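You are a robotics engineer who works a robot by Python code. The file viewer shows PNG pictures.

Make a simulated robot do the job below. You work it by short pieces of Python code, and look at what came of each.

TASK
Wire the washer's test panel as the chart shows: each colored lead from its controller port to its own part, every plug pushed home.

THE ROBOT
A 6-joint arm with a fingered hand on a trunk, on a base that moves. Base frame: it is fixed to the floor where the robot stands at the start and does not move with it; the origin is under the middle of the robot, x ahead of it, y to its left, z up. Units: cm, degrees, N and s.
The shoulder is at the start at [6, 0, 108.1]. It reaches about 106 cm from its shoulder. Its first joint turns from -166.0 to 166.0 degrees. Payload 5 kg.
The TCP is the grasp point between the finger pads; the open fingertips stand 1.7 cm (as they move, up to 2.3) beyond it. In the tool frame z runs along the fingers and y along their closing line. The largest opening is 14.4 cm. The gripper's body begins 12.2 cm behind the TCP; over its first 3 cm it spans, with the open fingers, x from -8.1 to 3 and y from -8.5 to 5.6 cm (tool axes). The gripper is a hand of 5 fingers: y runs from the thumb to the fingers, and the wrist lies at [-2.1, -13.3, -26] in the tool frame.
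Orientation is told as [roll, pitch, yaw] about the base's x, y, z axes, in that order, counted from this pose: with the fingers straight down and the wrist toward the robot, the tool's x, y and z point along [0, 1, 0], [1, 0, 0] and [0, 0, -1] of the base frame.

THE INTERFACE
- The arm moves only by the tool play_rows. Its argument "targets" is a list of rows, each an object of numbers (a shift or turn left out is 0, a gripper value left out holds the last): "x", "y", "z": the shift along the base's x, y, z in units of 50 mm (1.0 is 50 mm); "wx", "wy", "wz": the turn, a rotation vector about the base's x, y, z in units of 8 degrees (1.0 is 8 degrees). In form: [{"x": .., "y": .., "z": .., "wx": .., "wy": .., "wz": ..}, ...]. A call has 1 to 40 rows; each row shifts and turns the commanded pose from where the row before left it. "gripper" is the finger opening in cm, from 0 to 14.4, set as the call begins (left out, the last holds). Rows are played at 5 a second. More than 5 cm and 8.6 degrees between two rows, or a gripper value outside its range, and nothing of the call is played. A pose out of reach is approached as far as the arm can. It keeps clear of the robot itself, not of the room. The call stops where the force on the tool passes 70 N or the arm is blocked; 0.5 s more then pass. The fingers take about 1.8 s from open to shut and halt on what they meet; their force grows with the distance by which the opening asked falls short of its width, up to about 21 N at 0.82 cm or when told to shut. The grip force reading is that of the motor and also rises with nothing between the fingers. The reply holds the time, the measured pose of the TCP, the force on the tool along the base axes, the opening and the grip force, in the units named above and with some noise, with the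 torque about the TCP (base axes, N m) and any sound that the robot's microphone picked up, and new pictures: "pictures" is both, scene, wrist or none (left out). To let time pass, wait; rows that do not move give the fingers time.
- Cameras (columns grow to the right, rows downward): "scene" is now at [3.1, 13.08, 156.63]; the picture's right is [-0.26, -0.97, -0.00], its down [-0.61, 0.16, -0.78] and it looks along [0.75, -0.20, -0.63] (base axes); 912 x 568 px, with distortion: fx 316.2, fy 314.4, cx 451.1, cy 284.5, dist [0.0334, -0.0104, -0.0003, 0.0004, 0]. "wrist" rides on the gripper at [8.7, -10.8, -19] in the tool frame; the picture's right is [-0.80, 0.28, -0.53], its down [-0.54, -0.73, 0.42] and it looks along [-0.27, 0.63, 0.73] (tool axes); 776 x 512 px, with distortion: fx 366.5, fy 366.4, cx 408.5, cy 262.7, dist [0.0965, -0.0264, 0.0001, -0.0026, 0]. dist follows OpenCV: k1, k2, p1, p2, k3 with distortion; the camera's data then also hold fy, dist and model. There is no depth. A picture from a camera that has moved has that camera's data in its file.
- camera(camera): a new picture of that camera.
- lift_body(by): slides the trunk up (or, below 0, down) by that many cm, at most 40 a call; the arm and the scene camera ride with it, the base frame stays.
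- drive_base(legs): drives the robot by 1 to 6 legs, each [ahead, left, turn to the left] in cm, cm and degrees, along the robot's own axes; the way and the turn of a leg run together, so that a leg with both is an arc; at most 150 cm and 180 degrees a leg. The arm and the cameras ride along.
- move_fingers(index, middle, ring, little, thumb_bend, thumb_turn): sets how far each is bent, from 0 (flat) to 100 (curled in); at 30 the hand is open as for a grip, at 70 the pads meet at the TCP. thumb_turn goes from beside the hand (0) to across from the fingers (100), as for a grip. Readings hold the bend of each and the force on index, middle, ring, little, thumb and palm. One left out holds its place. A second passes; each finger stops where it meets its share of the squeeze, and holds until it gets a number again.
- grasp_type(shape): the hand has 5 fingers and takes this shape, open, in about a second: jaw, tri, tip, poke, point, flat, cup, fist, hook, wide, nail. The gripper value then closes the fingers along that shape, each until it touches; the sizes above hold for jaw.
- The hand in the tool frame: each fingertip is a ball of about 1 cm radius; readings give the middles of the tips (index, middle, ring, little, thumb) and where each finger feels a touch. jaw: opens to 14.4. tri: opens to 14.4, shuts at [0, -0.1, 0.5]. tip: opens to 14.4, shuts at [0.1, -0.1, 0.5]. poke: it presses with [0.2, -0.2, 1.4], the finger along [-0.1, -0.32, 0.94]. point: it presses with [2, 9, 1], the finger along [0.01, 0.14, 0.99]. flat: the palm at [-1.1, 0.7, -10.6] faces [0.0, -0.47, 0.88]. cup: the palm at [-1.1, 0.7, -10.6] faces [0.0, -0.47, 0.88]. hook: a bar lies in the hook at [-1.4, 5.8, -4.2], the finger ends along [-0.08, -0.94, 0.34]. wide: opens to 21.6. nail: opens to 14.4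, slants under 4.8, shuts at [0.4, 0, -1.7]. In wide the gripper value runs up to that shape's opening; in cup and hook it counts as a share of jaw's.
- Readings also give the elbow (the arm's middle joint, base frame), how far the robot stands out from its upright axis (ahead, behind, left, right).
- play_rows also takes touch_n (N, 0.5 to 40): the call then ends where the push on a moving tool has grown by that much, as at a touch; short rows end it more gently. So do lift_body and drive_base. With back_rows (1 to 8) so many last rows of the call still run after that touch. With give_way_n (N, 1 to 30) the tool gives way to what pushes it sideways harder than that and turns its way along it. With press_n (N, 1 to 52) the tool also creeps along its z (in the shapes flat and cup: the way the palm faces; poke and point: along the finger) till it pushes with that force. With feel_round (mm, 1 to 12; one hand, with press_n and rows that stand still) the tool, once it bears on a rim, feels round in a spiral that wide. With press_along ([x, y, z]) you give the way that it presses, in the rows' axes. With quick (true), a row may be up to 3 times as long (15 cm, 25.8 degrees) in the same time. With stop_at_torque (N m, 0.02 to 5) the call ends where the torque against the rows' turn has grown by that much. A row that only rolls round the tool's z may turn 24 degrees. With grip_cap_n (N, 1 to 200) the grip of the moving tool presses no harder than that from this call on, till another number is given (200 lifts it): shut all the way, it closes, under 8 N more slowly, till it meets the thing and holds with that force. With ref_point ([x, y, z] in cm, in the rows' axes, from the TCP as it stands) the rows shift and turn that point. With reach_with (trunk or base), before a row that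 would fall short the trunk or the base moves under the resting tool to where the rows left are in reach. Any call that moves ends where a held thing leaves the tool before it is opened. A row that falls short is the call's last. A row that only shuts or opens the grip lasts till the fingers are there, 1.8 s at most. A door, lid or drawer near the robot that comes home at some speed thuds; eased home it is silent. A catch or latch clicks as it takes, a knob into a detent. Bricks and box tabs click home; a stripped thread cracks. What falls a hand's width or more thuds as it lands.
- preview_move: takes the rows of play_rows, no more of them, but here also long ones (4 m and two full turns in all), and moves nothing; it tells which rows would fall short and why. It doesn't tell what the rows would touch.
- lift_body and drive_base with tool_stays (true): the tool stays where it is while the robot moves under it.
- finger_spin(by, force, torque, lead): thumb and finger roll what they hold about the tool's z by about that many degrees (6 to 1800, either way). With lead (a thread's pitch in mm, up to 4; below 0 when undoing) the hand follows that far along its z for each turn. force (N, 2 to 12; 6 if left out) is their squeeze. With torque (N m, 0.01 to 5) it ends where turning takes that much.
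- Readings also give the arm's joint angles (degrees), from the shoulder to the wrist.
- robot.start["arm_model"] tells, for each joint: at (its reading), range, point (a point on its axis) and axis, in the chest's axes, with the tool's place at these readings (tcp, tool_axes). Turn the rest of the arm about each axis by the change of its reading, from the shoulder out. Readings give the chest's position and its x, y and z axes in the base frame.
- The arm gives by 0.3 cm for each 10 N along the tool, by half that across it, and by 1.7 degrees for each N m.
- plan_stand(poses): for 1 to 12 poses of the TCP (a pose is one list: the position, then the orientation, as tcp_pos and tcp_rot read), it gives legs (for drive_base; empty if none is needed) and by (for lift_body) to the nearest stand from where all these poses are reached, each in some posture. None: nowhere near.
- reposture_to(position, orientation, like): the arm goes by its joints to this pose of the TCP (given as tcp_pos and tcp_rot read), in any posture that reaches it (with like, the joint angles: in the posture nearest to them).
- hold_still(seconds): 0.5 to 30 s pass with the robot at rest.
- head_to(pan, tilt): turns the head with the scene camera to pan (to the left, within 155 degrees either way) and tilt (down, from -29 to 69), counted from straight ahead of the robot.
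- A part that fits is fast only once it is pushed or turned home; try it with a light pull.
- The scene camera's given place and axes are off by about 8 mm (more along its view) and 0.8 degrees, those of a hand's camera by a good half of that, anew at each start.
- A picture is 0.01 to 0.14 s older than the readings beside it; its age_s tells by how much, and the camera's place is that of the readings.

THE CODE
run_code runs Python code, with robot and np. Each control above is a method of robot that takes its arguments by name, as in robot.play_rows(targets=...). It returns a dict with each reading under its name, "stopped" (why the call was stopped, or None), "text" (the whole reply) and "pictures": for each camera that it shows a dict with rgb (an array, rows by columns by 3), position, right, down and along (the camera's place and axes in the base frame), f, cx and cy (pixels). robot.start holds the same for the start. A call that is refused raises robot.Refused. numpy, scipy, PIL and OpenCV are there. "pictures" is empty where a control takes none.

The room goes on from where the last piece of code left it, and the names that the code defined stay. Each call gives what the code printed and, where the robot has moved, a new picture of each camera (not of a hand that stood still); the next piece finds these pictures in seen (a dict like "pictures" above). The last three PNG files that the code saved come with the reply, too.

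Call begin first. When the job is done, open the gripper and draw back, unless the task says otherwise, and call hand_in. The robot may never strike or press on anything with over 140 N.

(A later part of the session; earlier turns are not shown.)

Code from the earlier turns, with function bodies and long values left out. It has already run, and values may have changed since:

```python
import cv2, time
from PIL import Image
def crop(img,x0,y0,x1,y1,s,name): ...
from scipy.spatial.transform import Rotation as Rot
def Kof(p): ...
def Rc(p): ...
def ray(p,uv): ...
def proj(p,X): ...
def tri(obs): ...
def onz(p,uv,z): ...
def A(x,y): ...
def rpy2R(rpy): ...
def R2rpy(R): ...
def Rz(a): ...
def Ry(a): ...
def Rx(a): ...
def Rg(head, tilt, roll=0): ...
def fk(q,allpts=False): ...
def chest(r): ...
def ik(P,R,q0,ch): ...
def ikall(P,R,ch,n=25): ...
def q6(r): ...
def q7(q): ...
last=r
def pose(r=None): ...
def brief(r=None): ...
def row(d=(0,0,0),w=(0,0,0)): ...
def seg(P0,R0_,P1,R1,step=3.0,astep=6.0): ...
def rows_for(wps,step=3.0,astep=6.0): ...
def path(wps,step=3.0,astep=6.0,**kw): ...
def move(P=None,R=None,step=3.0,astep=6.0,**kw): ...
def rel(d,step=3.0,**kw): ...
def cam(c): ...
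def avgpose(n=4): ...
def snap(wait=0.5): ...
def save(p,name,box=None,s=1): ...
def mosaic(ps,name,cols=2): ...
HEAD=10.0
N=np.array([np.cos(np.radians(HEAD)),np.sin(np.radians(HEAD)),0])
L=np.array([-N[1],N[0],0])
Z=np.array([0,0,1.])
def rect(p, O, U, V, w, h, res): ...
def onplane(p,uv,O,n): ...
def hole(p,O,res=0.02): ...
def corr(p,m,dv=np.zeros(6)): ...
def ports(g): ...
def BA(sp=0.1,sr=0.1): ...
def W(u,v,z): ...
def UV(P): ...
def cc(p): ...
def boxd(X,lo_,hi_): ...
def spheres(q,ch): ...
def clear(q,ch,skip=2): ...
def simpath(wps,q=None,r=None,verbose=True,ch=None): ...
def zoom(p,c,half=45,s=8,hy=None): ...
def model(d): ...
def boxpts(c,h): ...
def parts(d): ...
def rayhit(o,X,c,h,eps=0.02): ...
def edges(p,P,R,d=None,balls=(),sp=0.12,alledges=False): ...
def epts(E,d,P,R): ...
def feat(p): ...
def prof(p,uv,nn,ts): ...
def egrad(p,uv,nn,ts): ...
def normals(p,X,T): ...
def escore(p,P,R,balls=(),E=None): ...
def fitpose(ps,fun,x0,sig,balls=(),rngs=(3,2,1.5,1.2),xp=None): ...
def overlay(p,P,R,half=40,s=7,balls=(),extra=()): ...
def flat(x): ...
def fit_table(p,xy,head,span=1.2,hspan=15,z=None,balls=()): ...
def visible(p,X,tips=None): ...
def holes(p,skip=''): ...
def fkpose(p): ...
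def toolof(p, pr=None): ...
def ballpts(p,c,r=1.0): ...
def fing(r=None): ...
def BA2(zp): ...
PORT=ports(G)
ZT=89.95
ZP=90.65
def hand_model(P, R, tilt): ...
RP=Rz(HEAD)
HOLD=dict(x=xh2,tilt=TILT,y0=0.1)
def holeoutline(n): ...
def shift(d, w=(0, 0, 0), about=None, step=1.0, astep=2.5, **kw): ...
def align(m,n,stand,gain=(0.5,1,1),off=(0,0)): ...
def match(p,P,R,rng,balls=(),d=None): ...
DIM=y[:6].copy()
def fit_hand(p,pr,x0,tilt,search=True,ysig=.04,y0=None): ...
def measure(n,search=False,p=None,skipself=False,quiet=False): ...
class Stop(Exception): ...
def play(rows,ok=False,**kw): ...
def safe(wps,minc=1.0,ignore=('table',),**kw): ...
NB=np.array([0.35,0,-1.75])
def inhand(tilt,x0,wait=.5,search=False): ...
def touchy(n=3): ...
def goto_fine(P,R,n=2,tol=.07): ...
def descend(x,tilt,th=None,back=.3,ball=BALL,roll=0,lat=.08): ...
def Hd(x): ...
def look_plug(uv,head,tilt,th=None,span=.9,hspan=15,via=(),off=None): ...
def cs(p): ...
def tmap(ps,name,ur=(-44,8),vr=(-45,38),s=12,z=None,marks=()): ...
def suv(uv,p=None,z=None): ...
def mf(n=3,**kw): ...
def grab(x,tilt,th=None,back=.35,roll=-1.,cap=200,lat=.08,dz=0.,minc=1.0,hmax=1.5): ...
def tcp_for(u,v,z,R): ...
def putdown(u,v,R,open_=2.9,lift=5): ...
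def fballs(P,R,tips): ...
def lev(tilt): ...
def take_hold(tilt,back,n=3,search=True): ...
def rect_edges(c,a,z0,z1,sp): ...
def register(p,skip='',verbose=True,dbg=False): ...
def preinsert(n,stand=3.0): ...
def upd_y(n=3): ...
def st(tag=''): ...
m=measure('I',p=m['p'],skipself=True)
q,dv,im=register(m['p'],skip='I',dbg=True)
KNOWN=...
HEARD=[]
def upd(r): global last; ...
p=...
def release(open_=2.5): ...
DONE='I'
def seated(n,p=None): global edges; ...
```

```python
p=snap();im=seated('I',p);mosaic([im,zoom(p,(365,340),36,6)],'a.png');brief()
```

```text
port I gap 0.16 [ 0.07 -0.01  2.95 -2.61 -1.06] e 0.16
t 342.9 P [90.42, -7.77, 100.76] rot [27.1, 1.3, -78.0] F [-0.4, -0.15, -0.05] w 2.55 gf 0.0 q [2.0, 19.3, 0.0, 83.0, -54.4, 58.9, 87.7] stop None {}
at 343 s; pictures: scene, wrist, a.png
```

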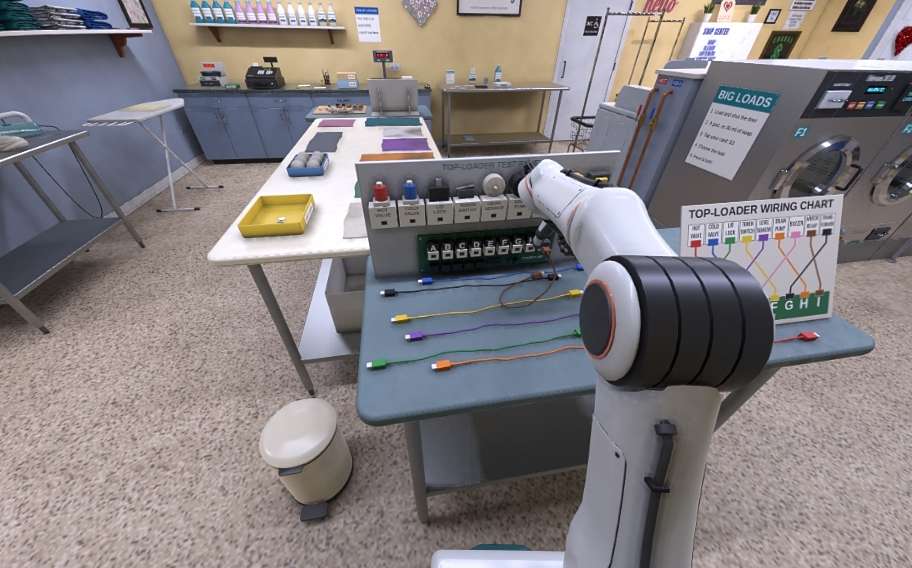

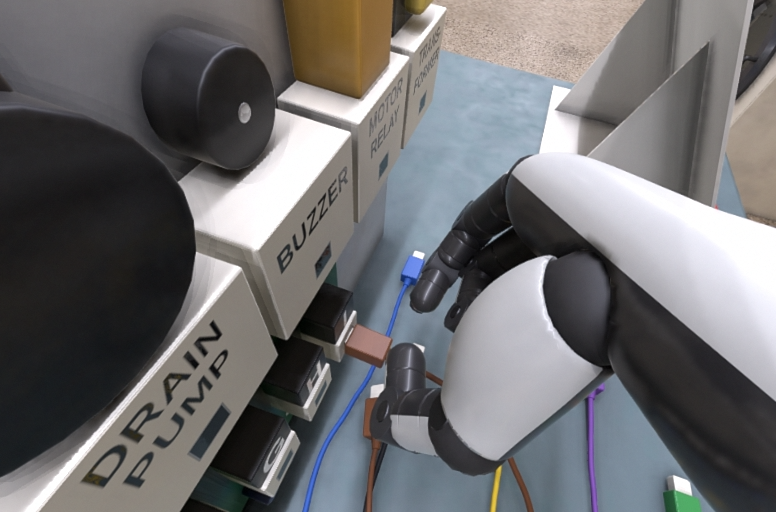

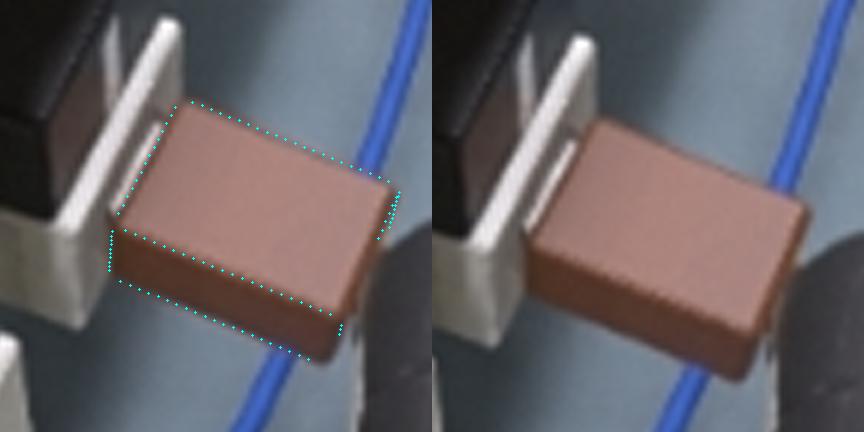

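```python
def pushhome(n,gap=0.2,fmax=15,tilt=33,travel=None):
    R=Rg(HEAD,tilt,-1);c=PORT[n]-(gap+DIM[0]+1.35)*N+.1*Z;tgt=c-R@NB-.12*L
    safe([(tgt+2.6*Z,R)],step=1.2,astep=4,gripper=2.2);goto_fine(tgt+2.6*Z,R,1)
    r=rel([0,0,-2.6],step=.4,touch_n=4)
    if r['stopped']: brief();fing();raise Stop('touch on the way down')
    play([row()]*3,gripper=.7);goto_fine(tgt,R,2)
    u0=UV(pose()[0])[0];h0=len(HEARD)
    r=rel(N*1.0,step=.1,touch_n=3);F=RP.T@mf();print('  first touch after %.2f'%(UV(pose()[0])[0]-u0),F.round(1))
    for i in range(14):
        if F[0]<-fmax or UV(pose()[0])[0]-u0>gap+1.5: break
        play([row(RP@np.array([.07,np.clip(F[1]*.005,-.02,.02),np.clip(F[2]*.005,-.02,.02)]))]*2);F=RP.T@mf();print('   %.2f'%(UV(pose()[0])[0]-u0),F.round(1),last['width'],end=';')
    print();F=RP.T@mf(5);fing();p=snap()
    play([row(-.3*N)]*3);play([row()]*2,gripper=2.2);play([row(-.15*N+.6*Z)]*4,touch_n=5)
    return p
pp=pushhome('I');p=snap();im=seated('I',p);mosaic([zoom(pp,(395,325),36,6),im],'a.png')
```

```text
first touch after 0.21 [-3.   0.6  0.2]
   0.26 [-5.7  0.6 -0.3] 0.75;   0.26 [-7.7  1.4 -0.6] 0.74;   0.40 [-10.6   1.7  -0.8] 0.73;   0.39 [-13.    1.1  -0.2] 0.75;   0.41 [-16.4   1.2  -0.4] 0.79;
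   ff [0.0, 0.0, 0.1, 0.1, 17.8, 0.0] touch [None, None, None, None, [1.13, -0.78, -0.75]] tips [0.41, 1.41, -1.7] [0.27, -1.55, -1.82]
 port I gap 0.04 [-0.03  0.    0.12  2.51 -0.29] e 0.19
at 369 s; pictures: scene, wrist, a.png
```

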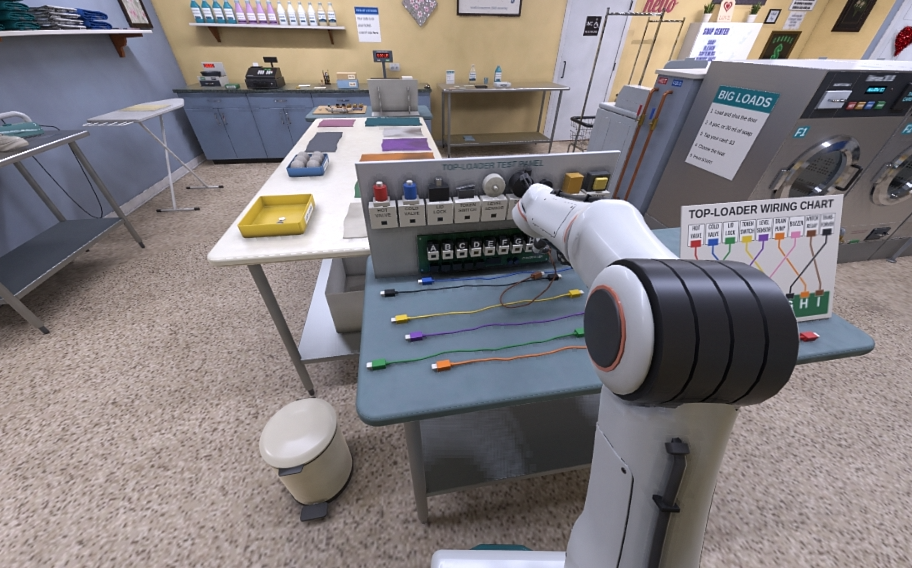

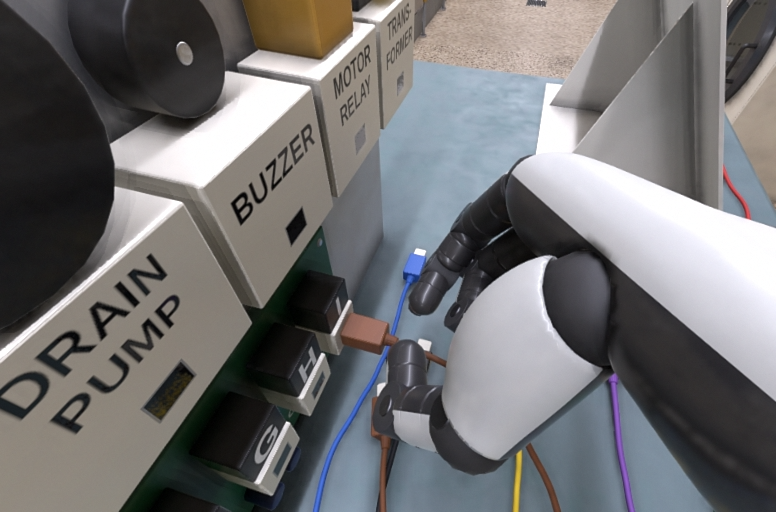

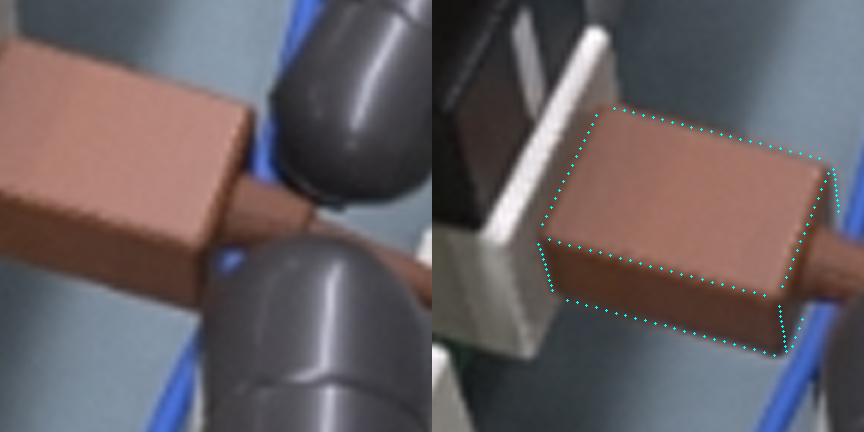

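```python
def survey(via=(),name='a.png'):
    P=UV(pose()[0]);w=list(via)
    if not w and P[0]>-14: w=[(W(-15,P[1],max(P[2]+3,104)),None)]
    safe(w+[(W(-26,-10,113),Rg(85,8))],step=3,astep=6);p=snap();s=cam('scene');tmap([p,s],name);return p,s
play([row()],gripper=2.9)
p,s=survey()
```

```text
at 375 s; pictures: scene, wrist, a.png
```

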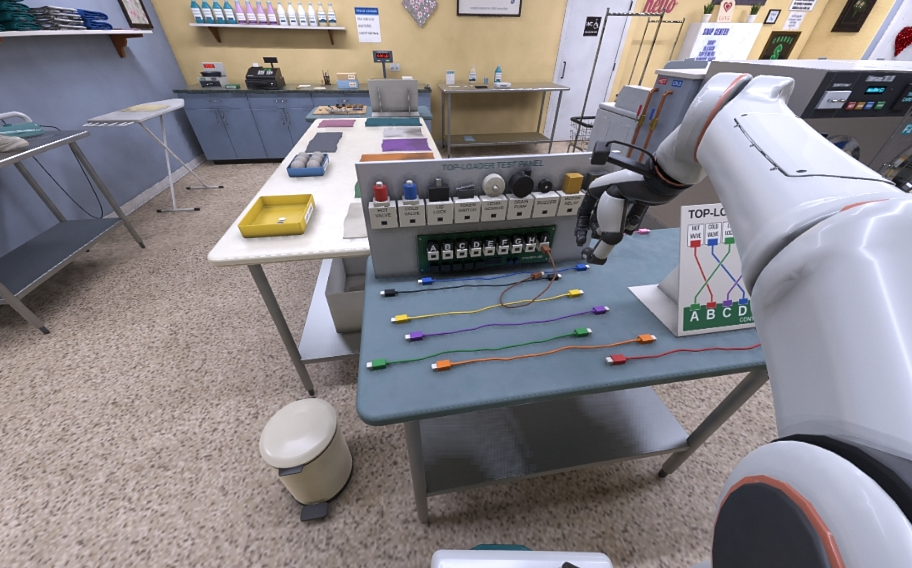

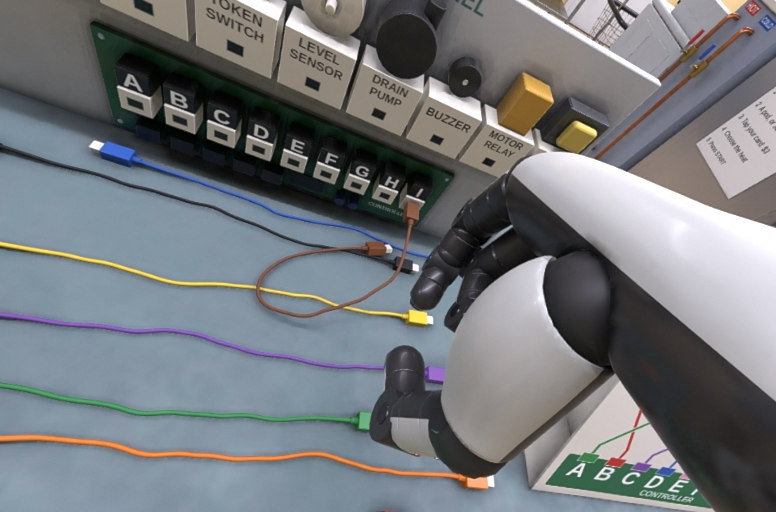

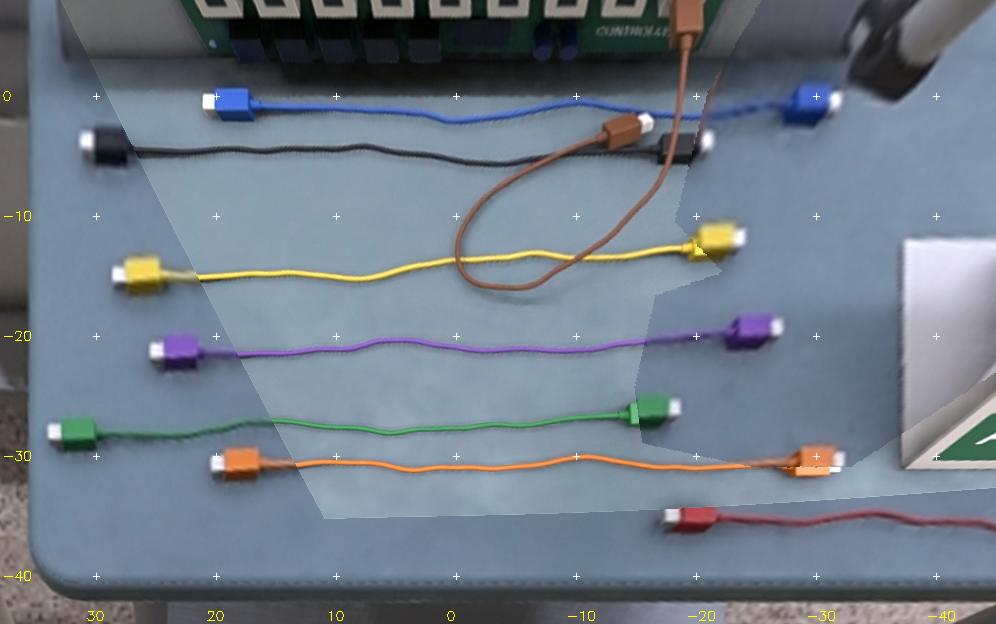

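```python
def closeup(p,u,v,name,w=24,h=18,s=36,marks=(),z=None):
    pr=register(p,skip=DONE,verbose=False)[0] if p['rgb'].shape[1]==776 else cs(p)
    im,_,_=rect(pr,W(u,v,ZT+.3 if z is None else z),-L,-N,w,h,1/s);px=lambda a,b:(int((v+w/2-b)*s),int((u+h/2-a)*s))
    for a in range(int(np.ceil((u-h/2)/2)*2),int(u+h/2)+1,2):
        for b in range(int(np.ceil((v-w/2)/2)*2),int(v+w/2)+1,2): cv2.circle(im,px(a,b),1,(255,255,255),-1)
        cv2.putText(im,str(a),(2,px(a,0)[1]+4),0,.4,(255,255,0),1)
    for b in range(int(np.ceil((v-w/2)/2)*2),int(v+w/2)+1,2): cv2.putText(im,str(b),(px(0,b)[0]-8,im.shape[0]-4),0,.4,(255,255,0),1)
    for a,b in marks: cv2.circle(im,px(a,b),5,(255,0,0),1)
    if name: Image.fromarray(im).save(name)
    return im
R=Rg(145,10,-1)
safe([(tcp_for(-11,-5,98,R),R)],gripper=1.6);p=snap();closeup(p,-10,-4,'a.png');brief()
```

```text
t 378.8 P [81.19, 2.28, 96.43] rot [10.1, -1.2, 54.9] F [-0.31, -0.24, -0.1] w 1.57 gf 0.1 q [15.6, 31.9, 0.0, 67.4, 11.8, 94.0, -103.0] stop None {}
at 379 s; pictures: scene, wrist, a.png
```

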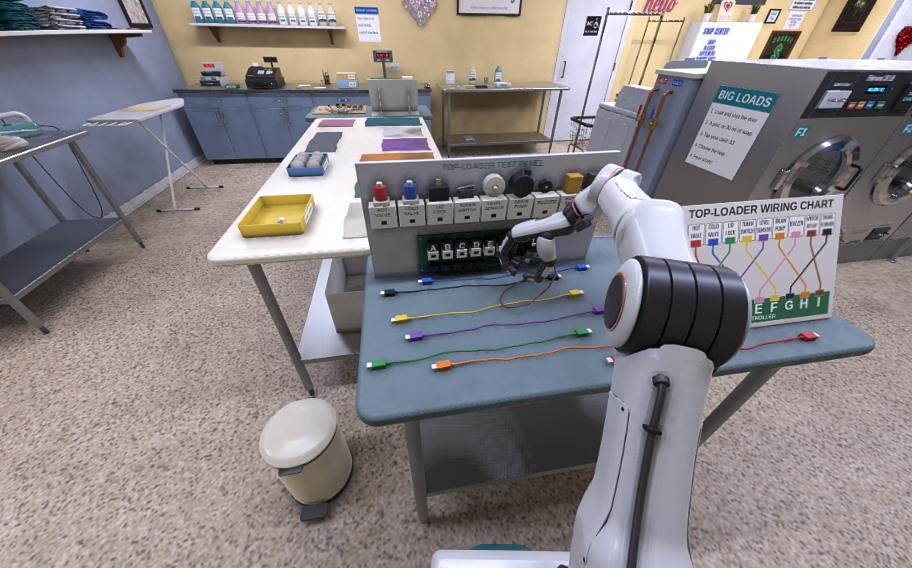

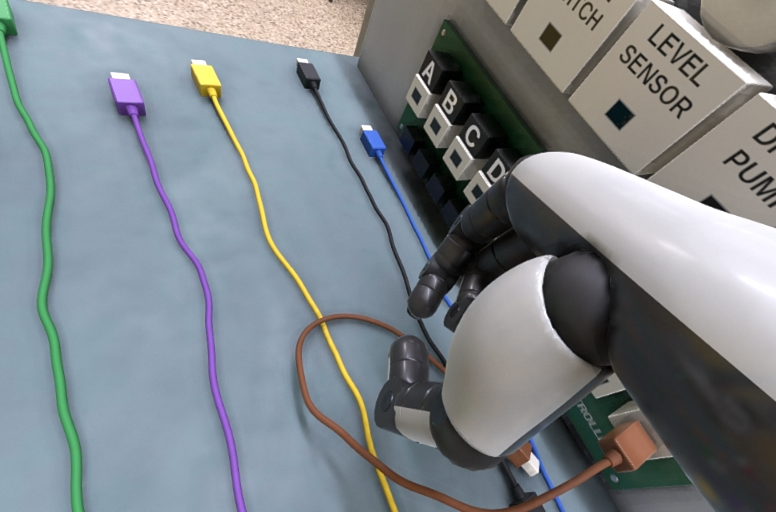

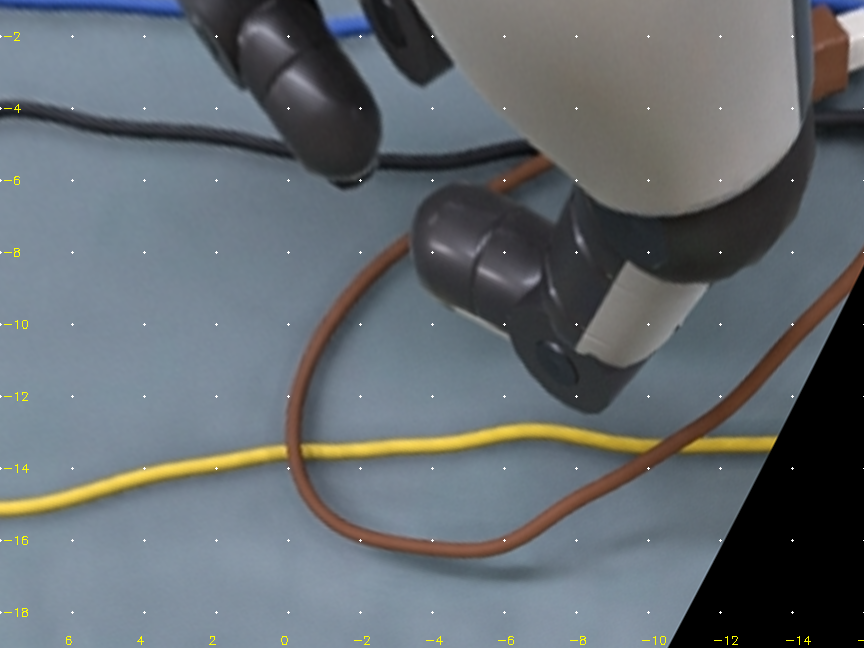

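```python
def pinch_cable(u,v,R,cap=8,h=0.0,minc=1.0):
    tgt=tcp_for(u,v,ZT+2.8+h,R)-.08*np.cross(Z,np.cross(R[:,1],Z))*0
    safe([(tgt,R)],step=1.5,astep=4,minc=minc);goto_fine(tgt,R,1);z0=pose()[0][2]
    for k in range(3):
        left=2.0-(z0-pose()[0][2])
        if left<.05: break
        rel([0,0,-left],step=.12,touch_n=2.);F=mf()
        if F[2]>.7: break
    print(' F',F.round(1),'ball h %.2f'%((pose()[0]+pose()[1]@NB)[2]-ZT),last.get('touch'))
    play([row()]*8,gripper=0,grip_cap_n=cap);brief();fing()
pinch_cable(-8.4,-2.1,R);rel([0,0,2],step=.4,ok=True);brief();fing()
```

```text
sim [-8.35 -2.11 90.97] [  12.   36.   69.   16.   86. -101.] err 0.00 jump 4 {'low': (-0.9, 'h11'), 'parts': (1.3, 'h11'), 'plate': (1.6, 'h11'), 'table': (1.8, 'h2')}
Traceback (most recent call last):
  File "code63", line 12, in <module>
    pinch_cable(-8.4,-2.1,R);rel([0,0,2],step=.4,ok=True);brief();fing()
    ~~~~~~~~~~~^^^^^^^^^^^^^
  File "code63", line 4, in pinch_cable
    safe([(tgt,R)],step=1.5,astep=4,minc=minc);goto_fine(tgt,R,1);z0=pose()[0][2]
    ~~~~^^^^^^^^^^^^^^^^^^^^^^^^^^^^^^^^^^^^^^
  File "code34", line 14, in safe
    simpath(wps);raise Stop('unsafe err %.2f jump %d %s'%(e,j,bad))
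                 ^^^^^^^^^^^^^^^^^^^^^^^^^^^^^^^^^^^^^^^^^^^^^^^^^^
Stop: unsafe err 0.00 jump 4 {'low': (-0.9, 'h11')}
at 379 s; pictures: none, as the robot has not moved
```

```python
R=Rg(145,-10,-1)
pinch_cable(-8.4,-2.1,R);rel([0,0,2],step=.4,ok=True);brief();fing()
```

```text
F [-0.4 -0.4  1.9] ball h 1.32 [[0.97, 1.23, -0.53], None, None, None, None]
t 388.7 P [84.16, 5.01, 89.69] rot [-9.9, -0.7, 55.2] F [-0.24, 0.42, 2.9] w 0.0 gf 8.3 q [8.8, 23.2, 0.0, 88.6, 24.9, 57.4, -104.4] stop None {}
   ff [2.1, 0.0, 0.0, 0.0, 0.0, 0.1] touch [[1.02, 0.05, -0.56], None, None, None, None] tips [0.5, 0.71, -1.56] [0.3, -1.05, -1.76]
t 390.1 P [84.19, 5.01, 91.69] rot [-10.0, -0.7, 55.2] F [0.2, -0.5, -1.5] w 0.0 gf 3.2 q [8.7, 22.2, 0.0, 87.1, 23.0, 59.6, -103.1] stop None {}
   ff [0.0, 0.0, 0.0, 0.0, 0.1, 0.0] touch None tips [0.58, 0.78, -1.48] [0.3, -1.05, -1.76]
at 390 s; pictures: scene, wrist
```

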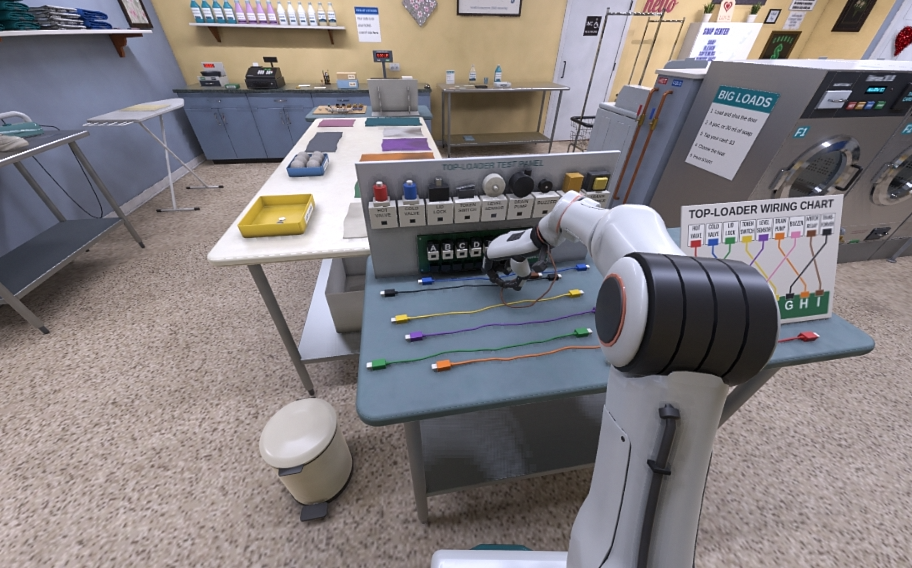

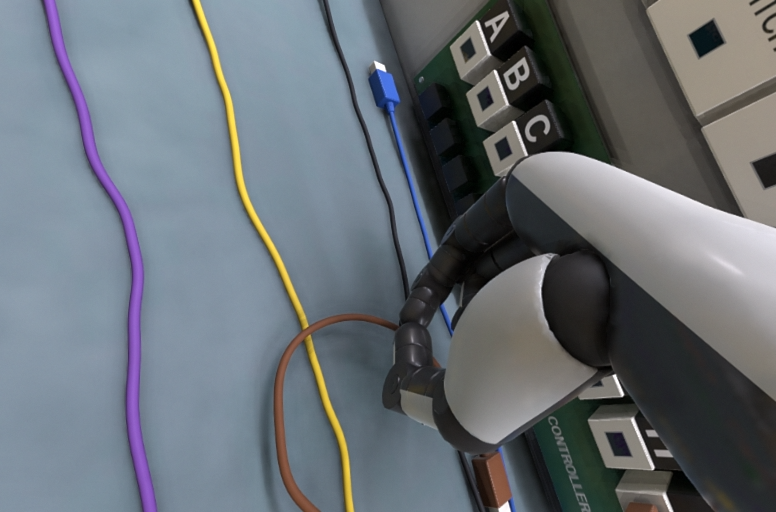

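```python
R=Rg(160,-10,-1)
safe([(tcp_for(-16.5,-1,94.5,R),R)],step=.8,astep=3,ok=True);brief();p=snap();tmap([cam('scene')],'a.png',ur=(-34,6),vr=(-30,20),s=18)
```

```text
t 392.6 P [75.91, 5.13, 92.67] rot [-9.9, -1.2, 69.8] F [1.0, 0.3, -0.2] w 0.0 gf 3.5 q [12.4, 14.1, 0.0, 97.0, 22.8, 71.9, -124.3] stop None {}
at 393 s; pictures: scene, wrist, a.png
```

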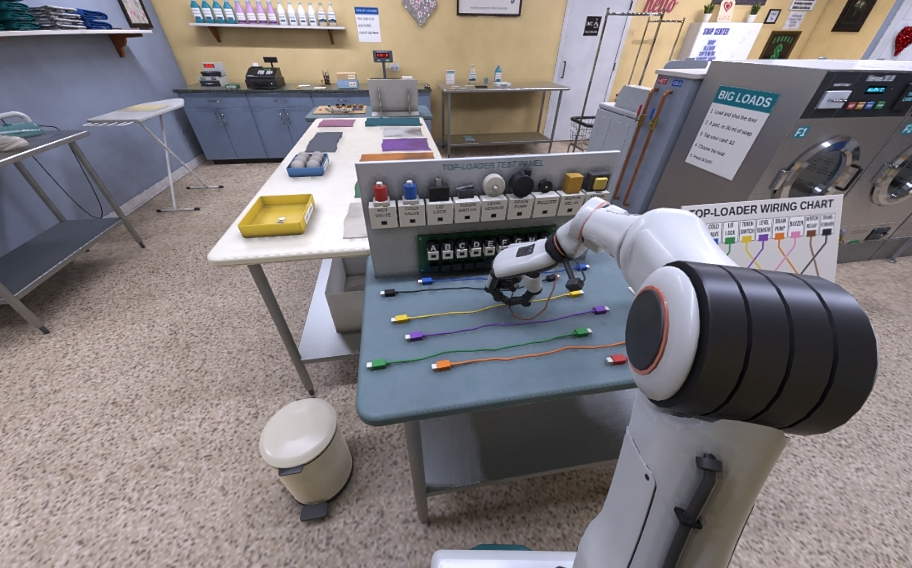

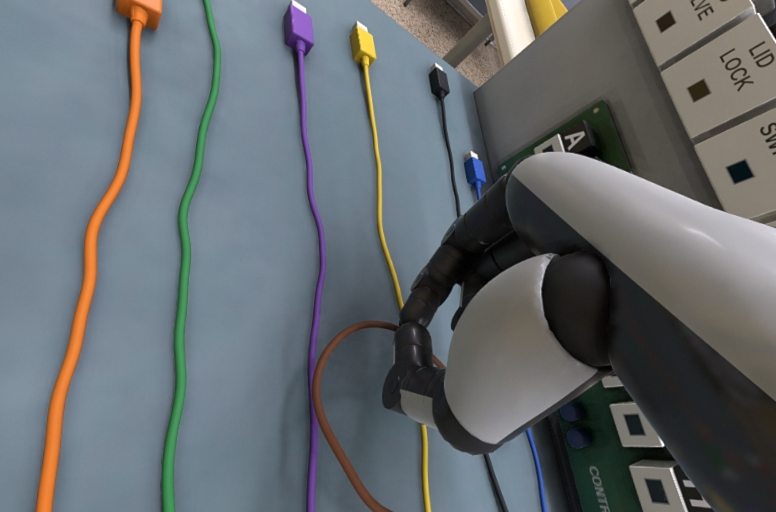

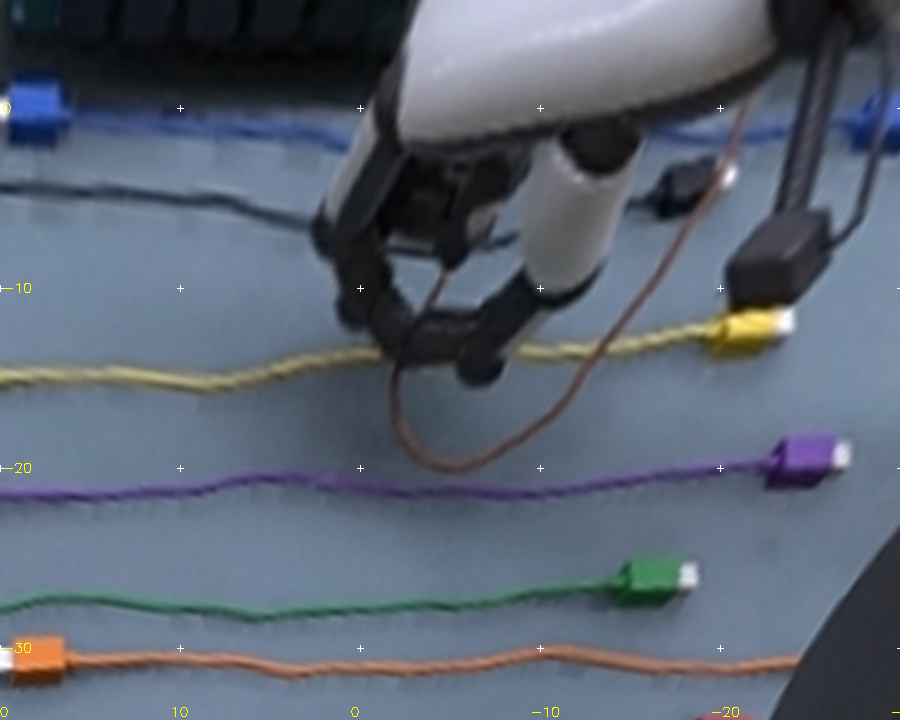

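```python
R=Rg(175,-10,-1)
safe([(tcp_for(-16.5,-1,100,R),Rg(160,-10,-1)),(tcp_for(-21,-1,100,R),R)],step=.8,astep=3,ok=True);brief();p=snap();s=cam('scene');save(s,'b.png',(430,220,620,360),6)
```

```text
t 396.4 P [71.35, 4.13, 98.34] rot [-9.9, -1.1, 85.1] F [0.2, -0.4, 0.7] w 0.0 gf 4.0 q [15.2, 11.2, 0.0, 92.6, 12.6, 92.9, -140.7] stop None {}
at 397 s; pictures: scene, wrist, b.png
```

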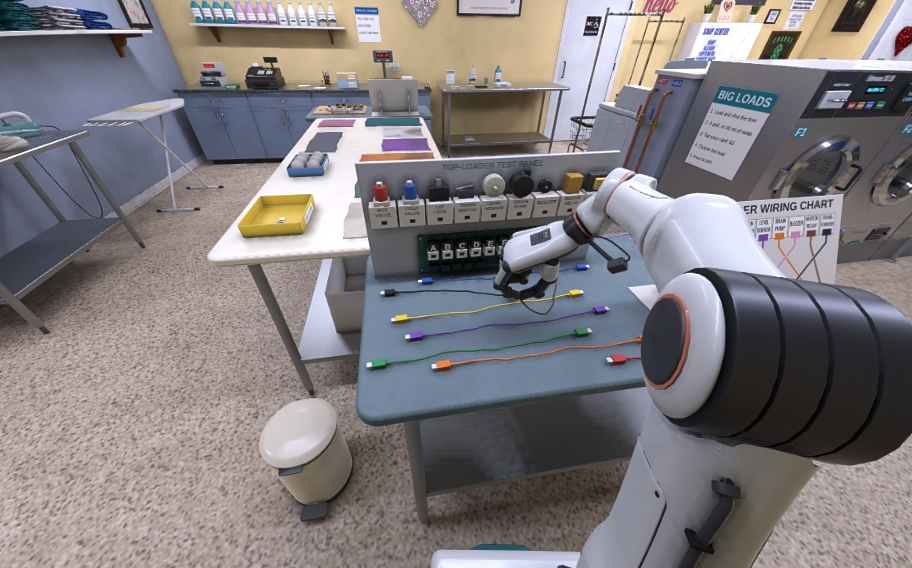

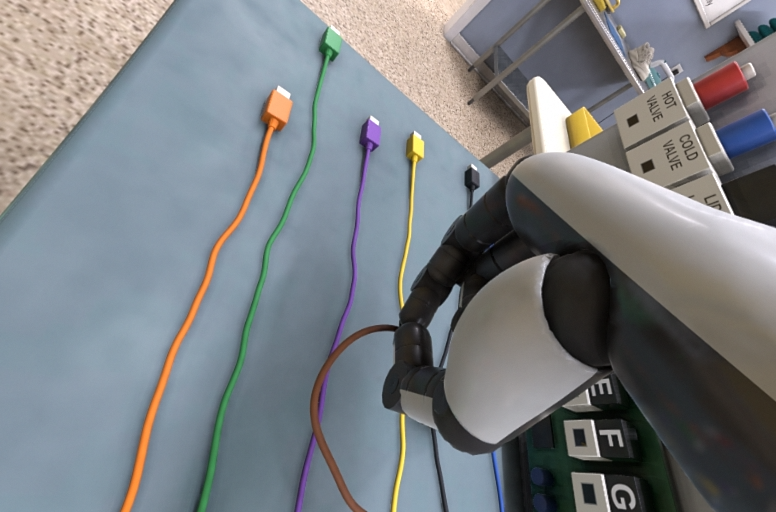

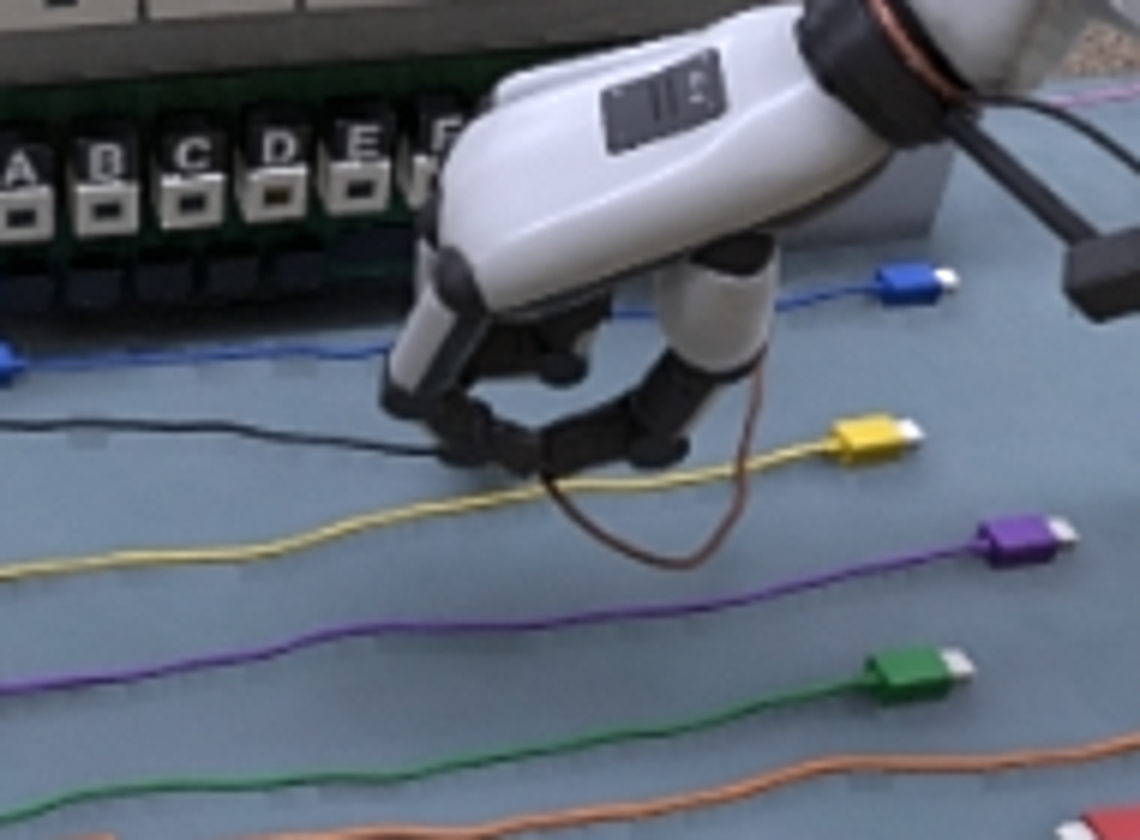

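```python
R=Rg(198,-5,-1)
safe([(tcp_for(-21.5,1,100,R),R),(tcp_for(-23.5,1,92.3,R),R)],step=.8,astep=3,ok=True);brief()
play([row()]*4,gripper=2.9);rel([0,0,6],step=1)
p,s=survey()
```

```text
t 401.2 P [68.48, 6.01, 90.65] rot [-5.2, -1.3, 107.5] F [0.3, 0.7, -0.9] w 0.0 gf 3.9 q [11.7, 20.5, 0.0, 91.1, 2.5, 104.2, -161.8] stop None {}
at 410 s; pictures: scene, wrist, a.png
```

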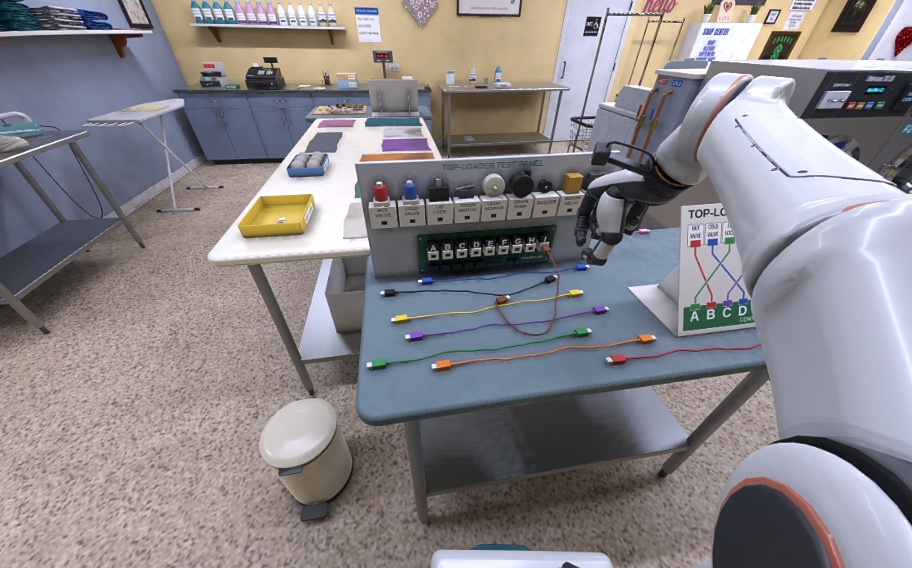

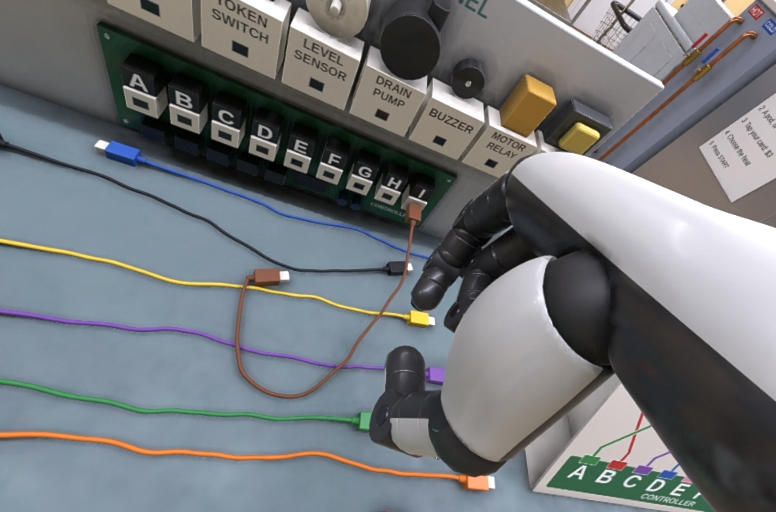

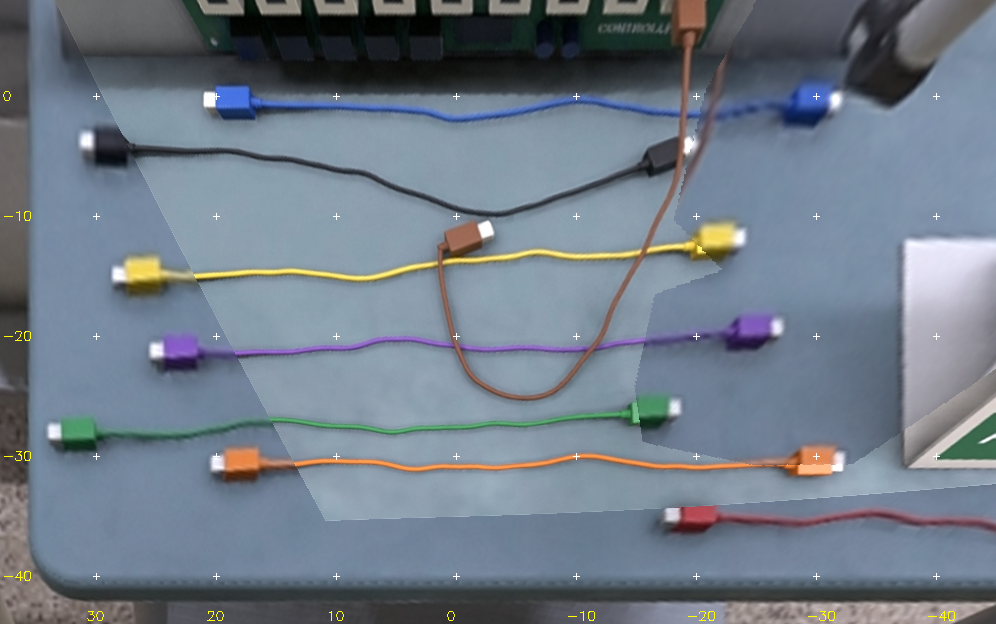

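```python
def grab(x,tilt,th=None,back=.5,roll=-.5,cap=200,lat=.12,h=1.62,minc=1.0,open_=2.7):
    th=x[2] if th is None else th
    R=Rg(th,tilt,roll);Pp,Rp=flat(x);tgt=Pp-back*Rp[:,0]-R@NB-lat*Rz(th)[:,1];tgt[2]+=ZT+h-ZP+(Pp[2]-ZP)*0
    safe([(tgt+1.6*Z,R)],step=1.5,astep=4,minc=minc,gripper=open_);goto_fine(tgt+1.6*Z,R,2)
    r=rel([0,0,-1.6],step=.2,touch_n=3);F=mf()
    if r['stopped'] and F[2]<1:
        goto_fine(tgt,R,1);F=mf()
    p=snap();P,Rr=toolof(p,register(p,skip=DONE,verbose=False)[0]);d=Rz(th).T@(P-tgt)
    print(' down err',d,'F',F.round(1),last.get('touch'))
    if d[2]>.35: raise Stop('fingers too high')
    play([row()]*9,gripper=0,grip_cap_n=cap);T=touchy(1);print(' grip',last['grasp_force'],last['width'],T if T is None else T.tolist(),'F',last['mean force'])
    if T is None or last['width']<.6: raise Stop('no hold')
x,p,pr=look_plug((-11.7,-.6),-58,-8,th=122);mosaic([overlay(pr,*flat(x))],'a.png',1)
```

```text
plug [-12.27  -0.62  90.65] head -59.4 e 0.20
at 414 s; pictures: scene, wrist, a.png
```

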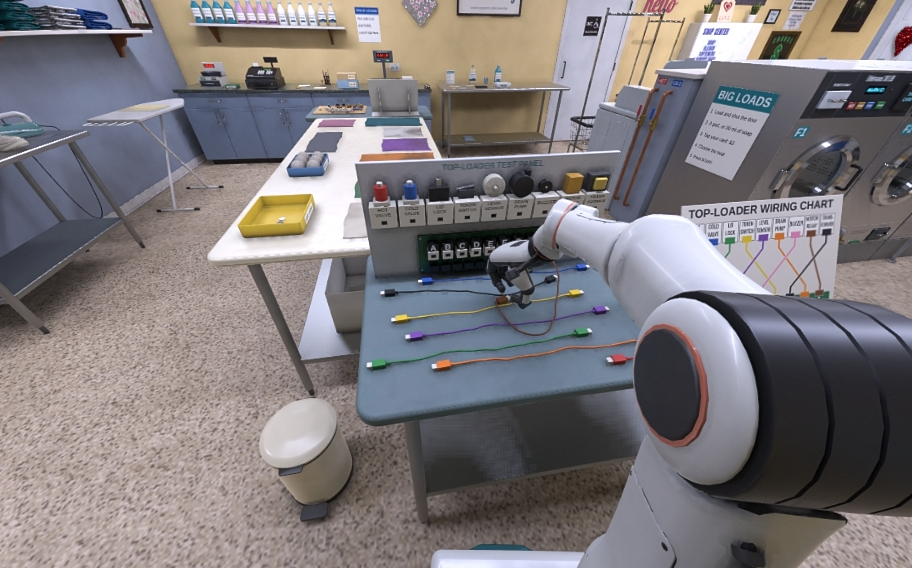

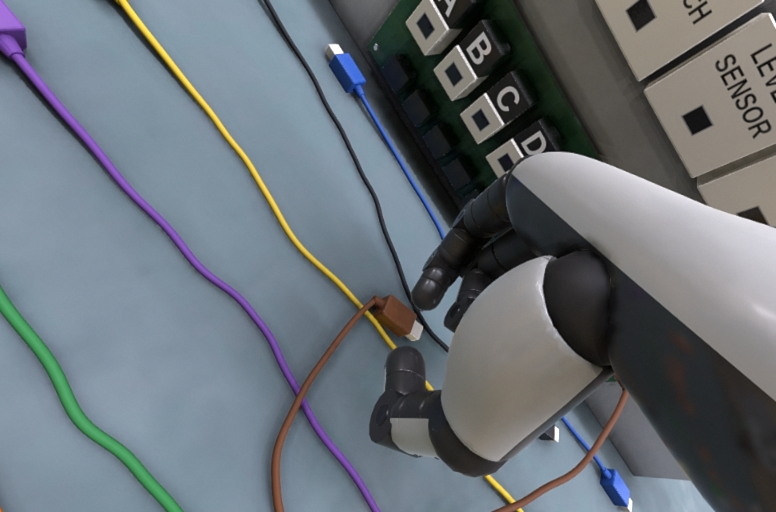

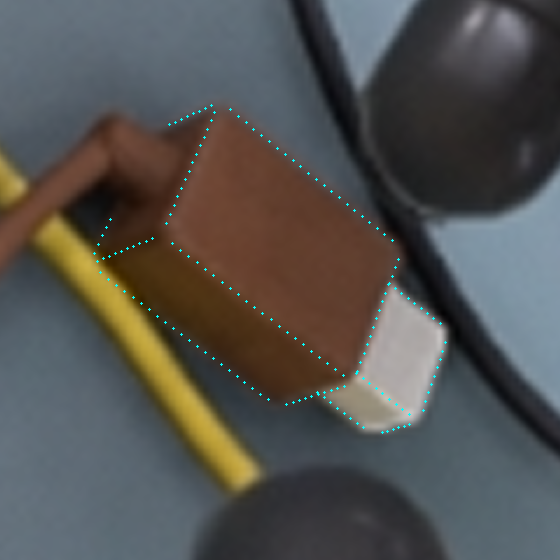

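```python
def putdown(u,v,R,open_=2.9,lift=5,via=(),minc=1.0):
    safe(list(via)+[(tcp_for(u,v,ZT+3.0,R),R)],step=1.2,astep=4,minc=minc);goto_fine(tcp_for(u,v,ZT+3.0,R),R,1)
    z0=pose()[0][2]
    for k in range(3):
        left=1.9-(z0-pose()[0][2])
        if left<.05: break
        rel([0,0,-left],step=.12,touch_n=2.0);F=mf()
        if F[2]>.7 or (pose()[0]+pose()[1]@NB)[2]-ZT<1.6: break
    print(' put F',F.round(1),'ball h %.2f'%((pose()[0]+pose()[1]@NB)[2]-ZT))
    play([row()]*4,gripper=open_);rel([0,0,lift],step=1.0)
grab(x,-8,th=x[2]+180,back=-.1);rel([0,0,2.5],step=.4);p=snap();fing();ims=[zoom(p,(410,325),50,5)]
R=Rg(188,-8,-.5);putdown(-17.2,1.5,R,via=[(tcp_for(-15,1,94,R),R)]);p=snap();ims.append(zoom(p,(390,340),50,5));mosaic(ims,'a.png')
```

```text
down err [-0.08 -0.06  0.09] F [-0.1 -0.2  0.1] None
 grip 20.8 1.13 [[0.32, 0.66, -1.17], [0.14, -1.12, -1.15]] F [-0.04, 0.17, 0.09]
   ff [16.8, 0.0, 0.0, 0.0, 16.4, 0.0] touch [[0.3, 0.75, -1.19], None, None, None, [0.24, -1.08, -1.16]] tips [0.43, 1.48, -1.63] [0.26, -1.97, -1.86]
 put F [0.4 0.1 0.7] ball h 1.86
at 439 s; pictures: scene, wrist, a.png
```

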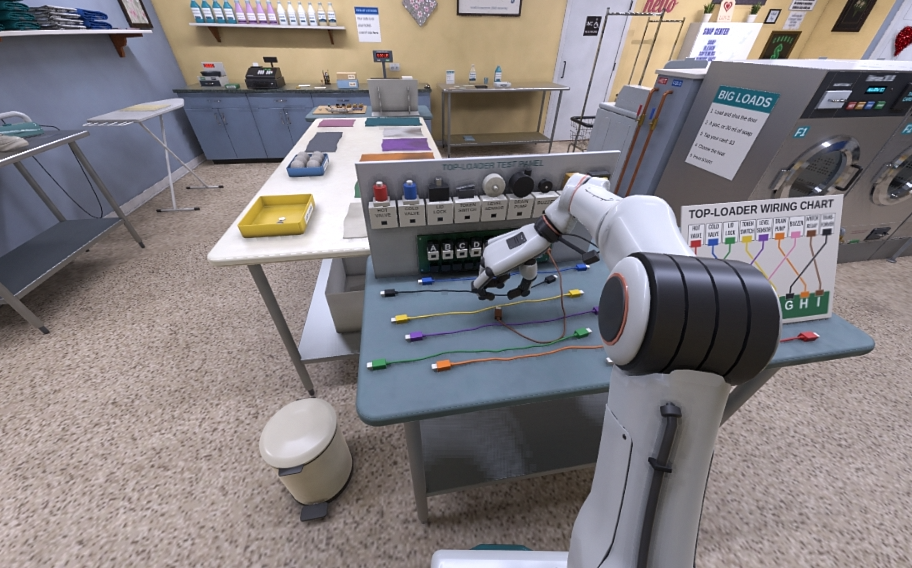

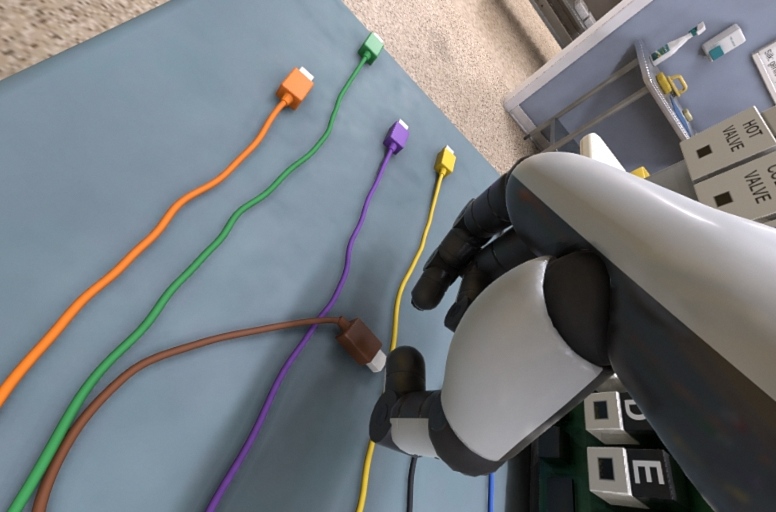

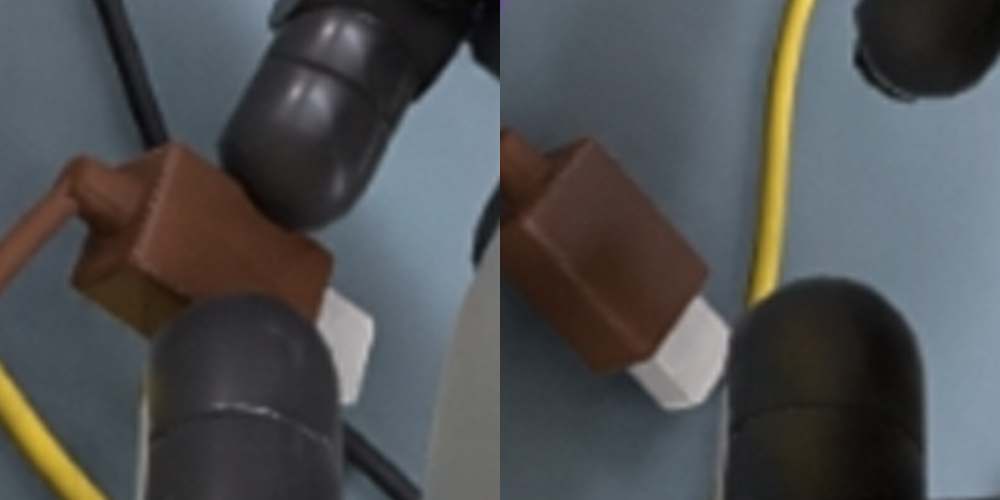

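```python
TL=33
x,p,pr=look_plug((-17.2,1.5),8,TL,via=[(W(-21,0,103),Rg(150,0)),(W(-22,0,104),Rg(60,20))]);ims=[overlay(pr,*flat(x))]
grab(x,TL,back=.5);rel([0,0,2],step=.4)
def take_hold(tilt,back,n=3,search=True):
    T=touchy(n)
    if T is None: raise Stop('no hold')
    c=lev(tilt)@T.mean(0);b=lev(tilt)@NB;HOLD.update(tilt=tilt,y0=float(c[1]),x=np.array([b[0]+back,c[1],b[2]-1.0,0,0,0]))
    p=snap();pr=cc(p);x,e,fun,B=fit_hand(p,pr,HOLD['x'],tilt,y0=HOLD['y0'],ysig=.005,search=search);HOLD['x']=x
    print(' hold: contact',c,'plug',x,'e %.2f gf %.1f'%(e,last['grasp_force']));return overlay(pr,*fun(x),balls=B)
ims.append(take_hold(TL,.5));mosaic(ims,'a.png')
```

```text
plug [-17.4    1.88  90.65] head -6.0 e 0.27
 down err [-0.01 -0.01  0.01] F [-0.1 -0.1  0.1] None
 grip 21.2 1.28 [[0.21, 0.88, -1.27], [0.1, -1.06, -1.43]] F [-0.34, 0.07, 0.12]
 hold: contact [-0.62  0.1   1.23] plug [-0.17  0.09  0.85  0.59  3.2   1.67] e 0.17 gf 21.4
at 460 s; pictures: scene, wrist, a.png
```

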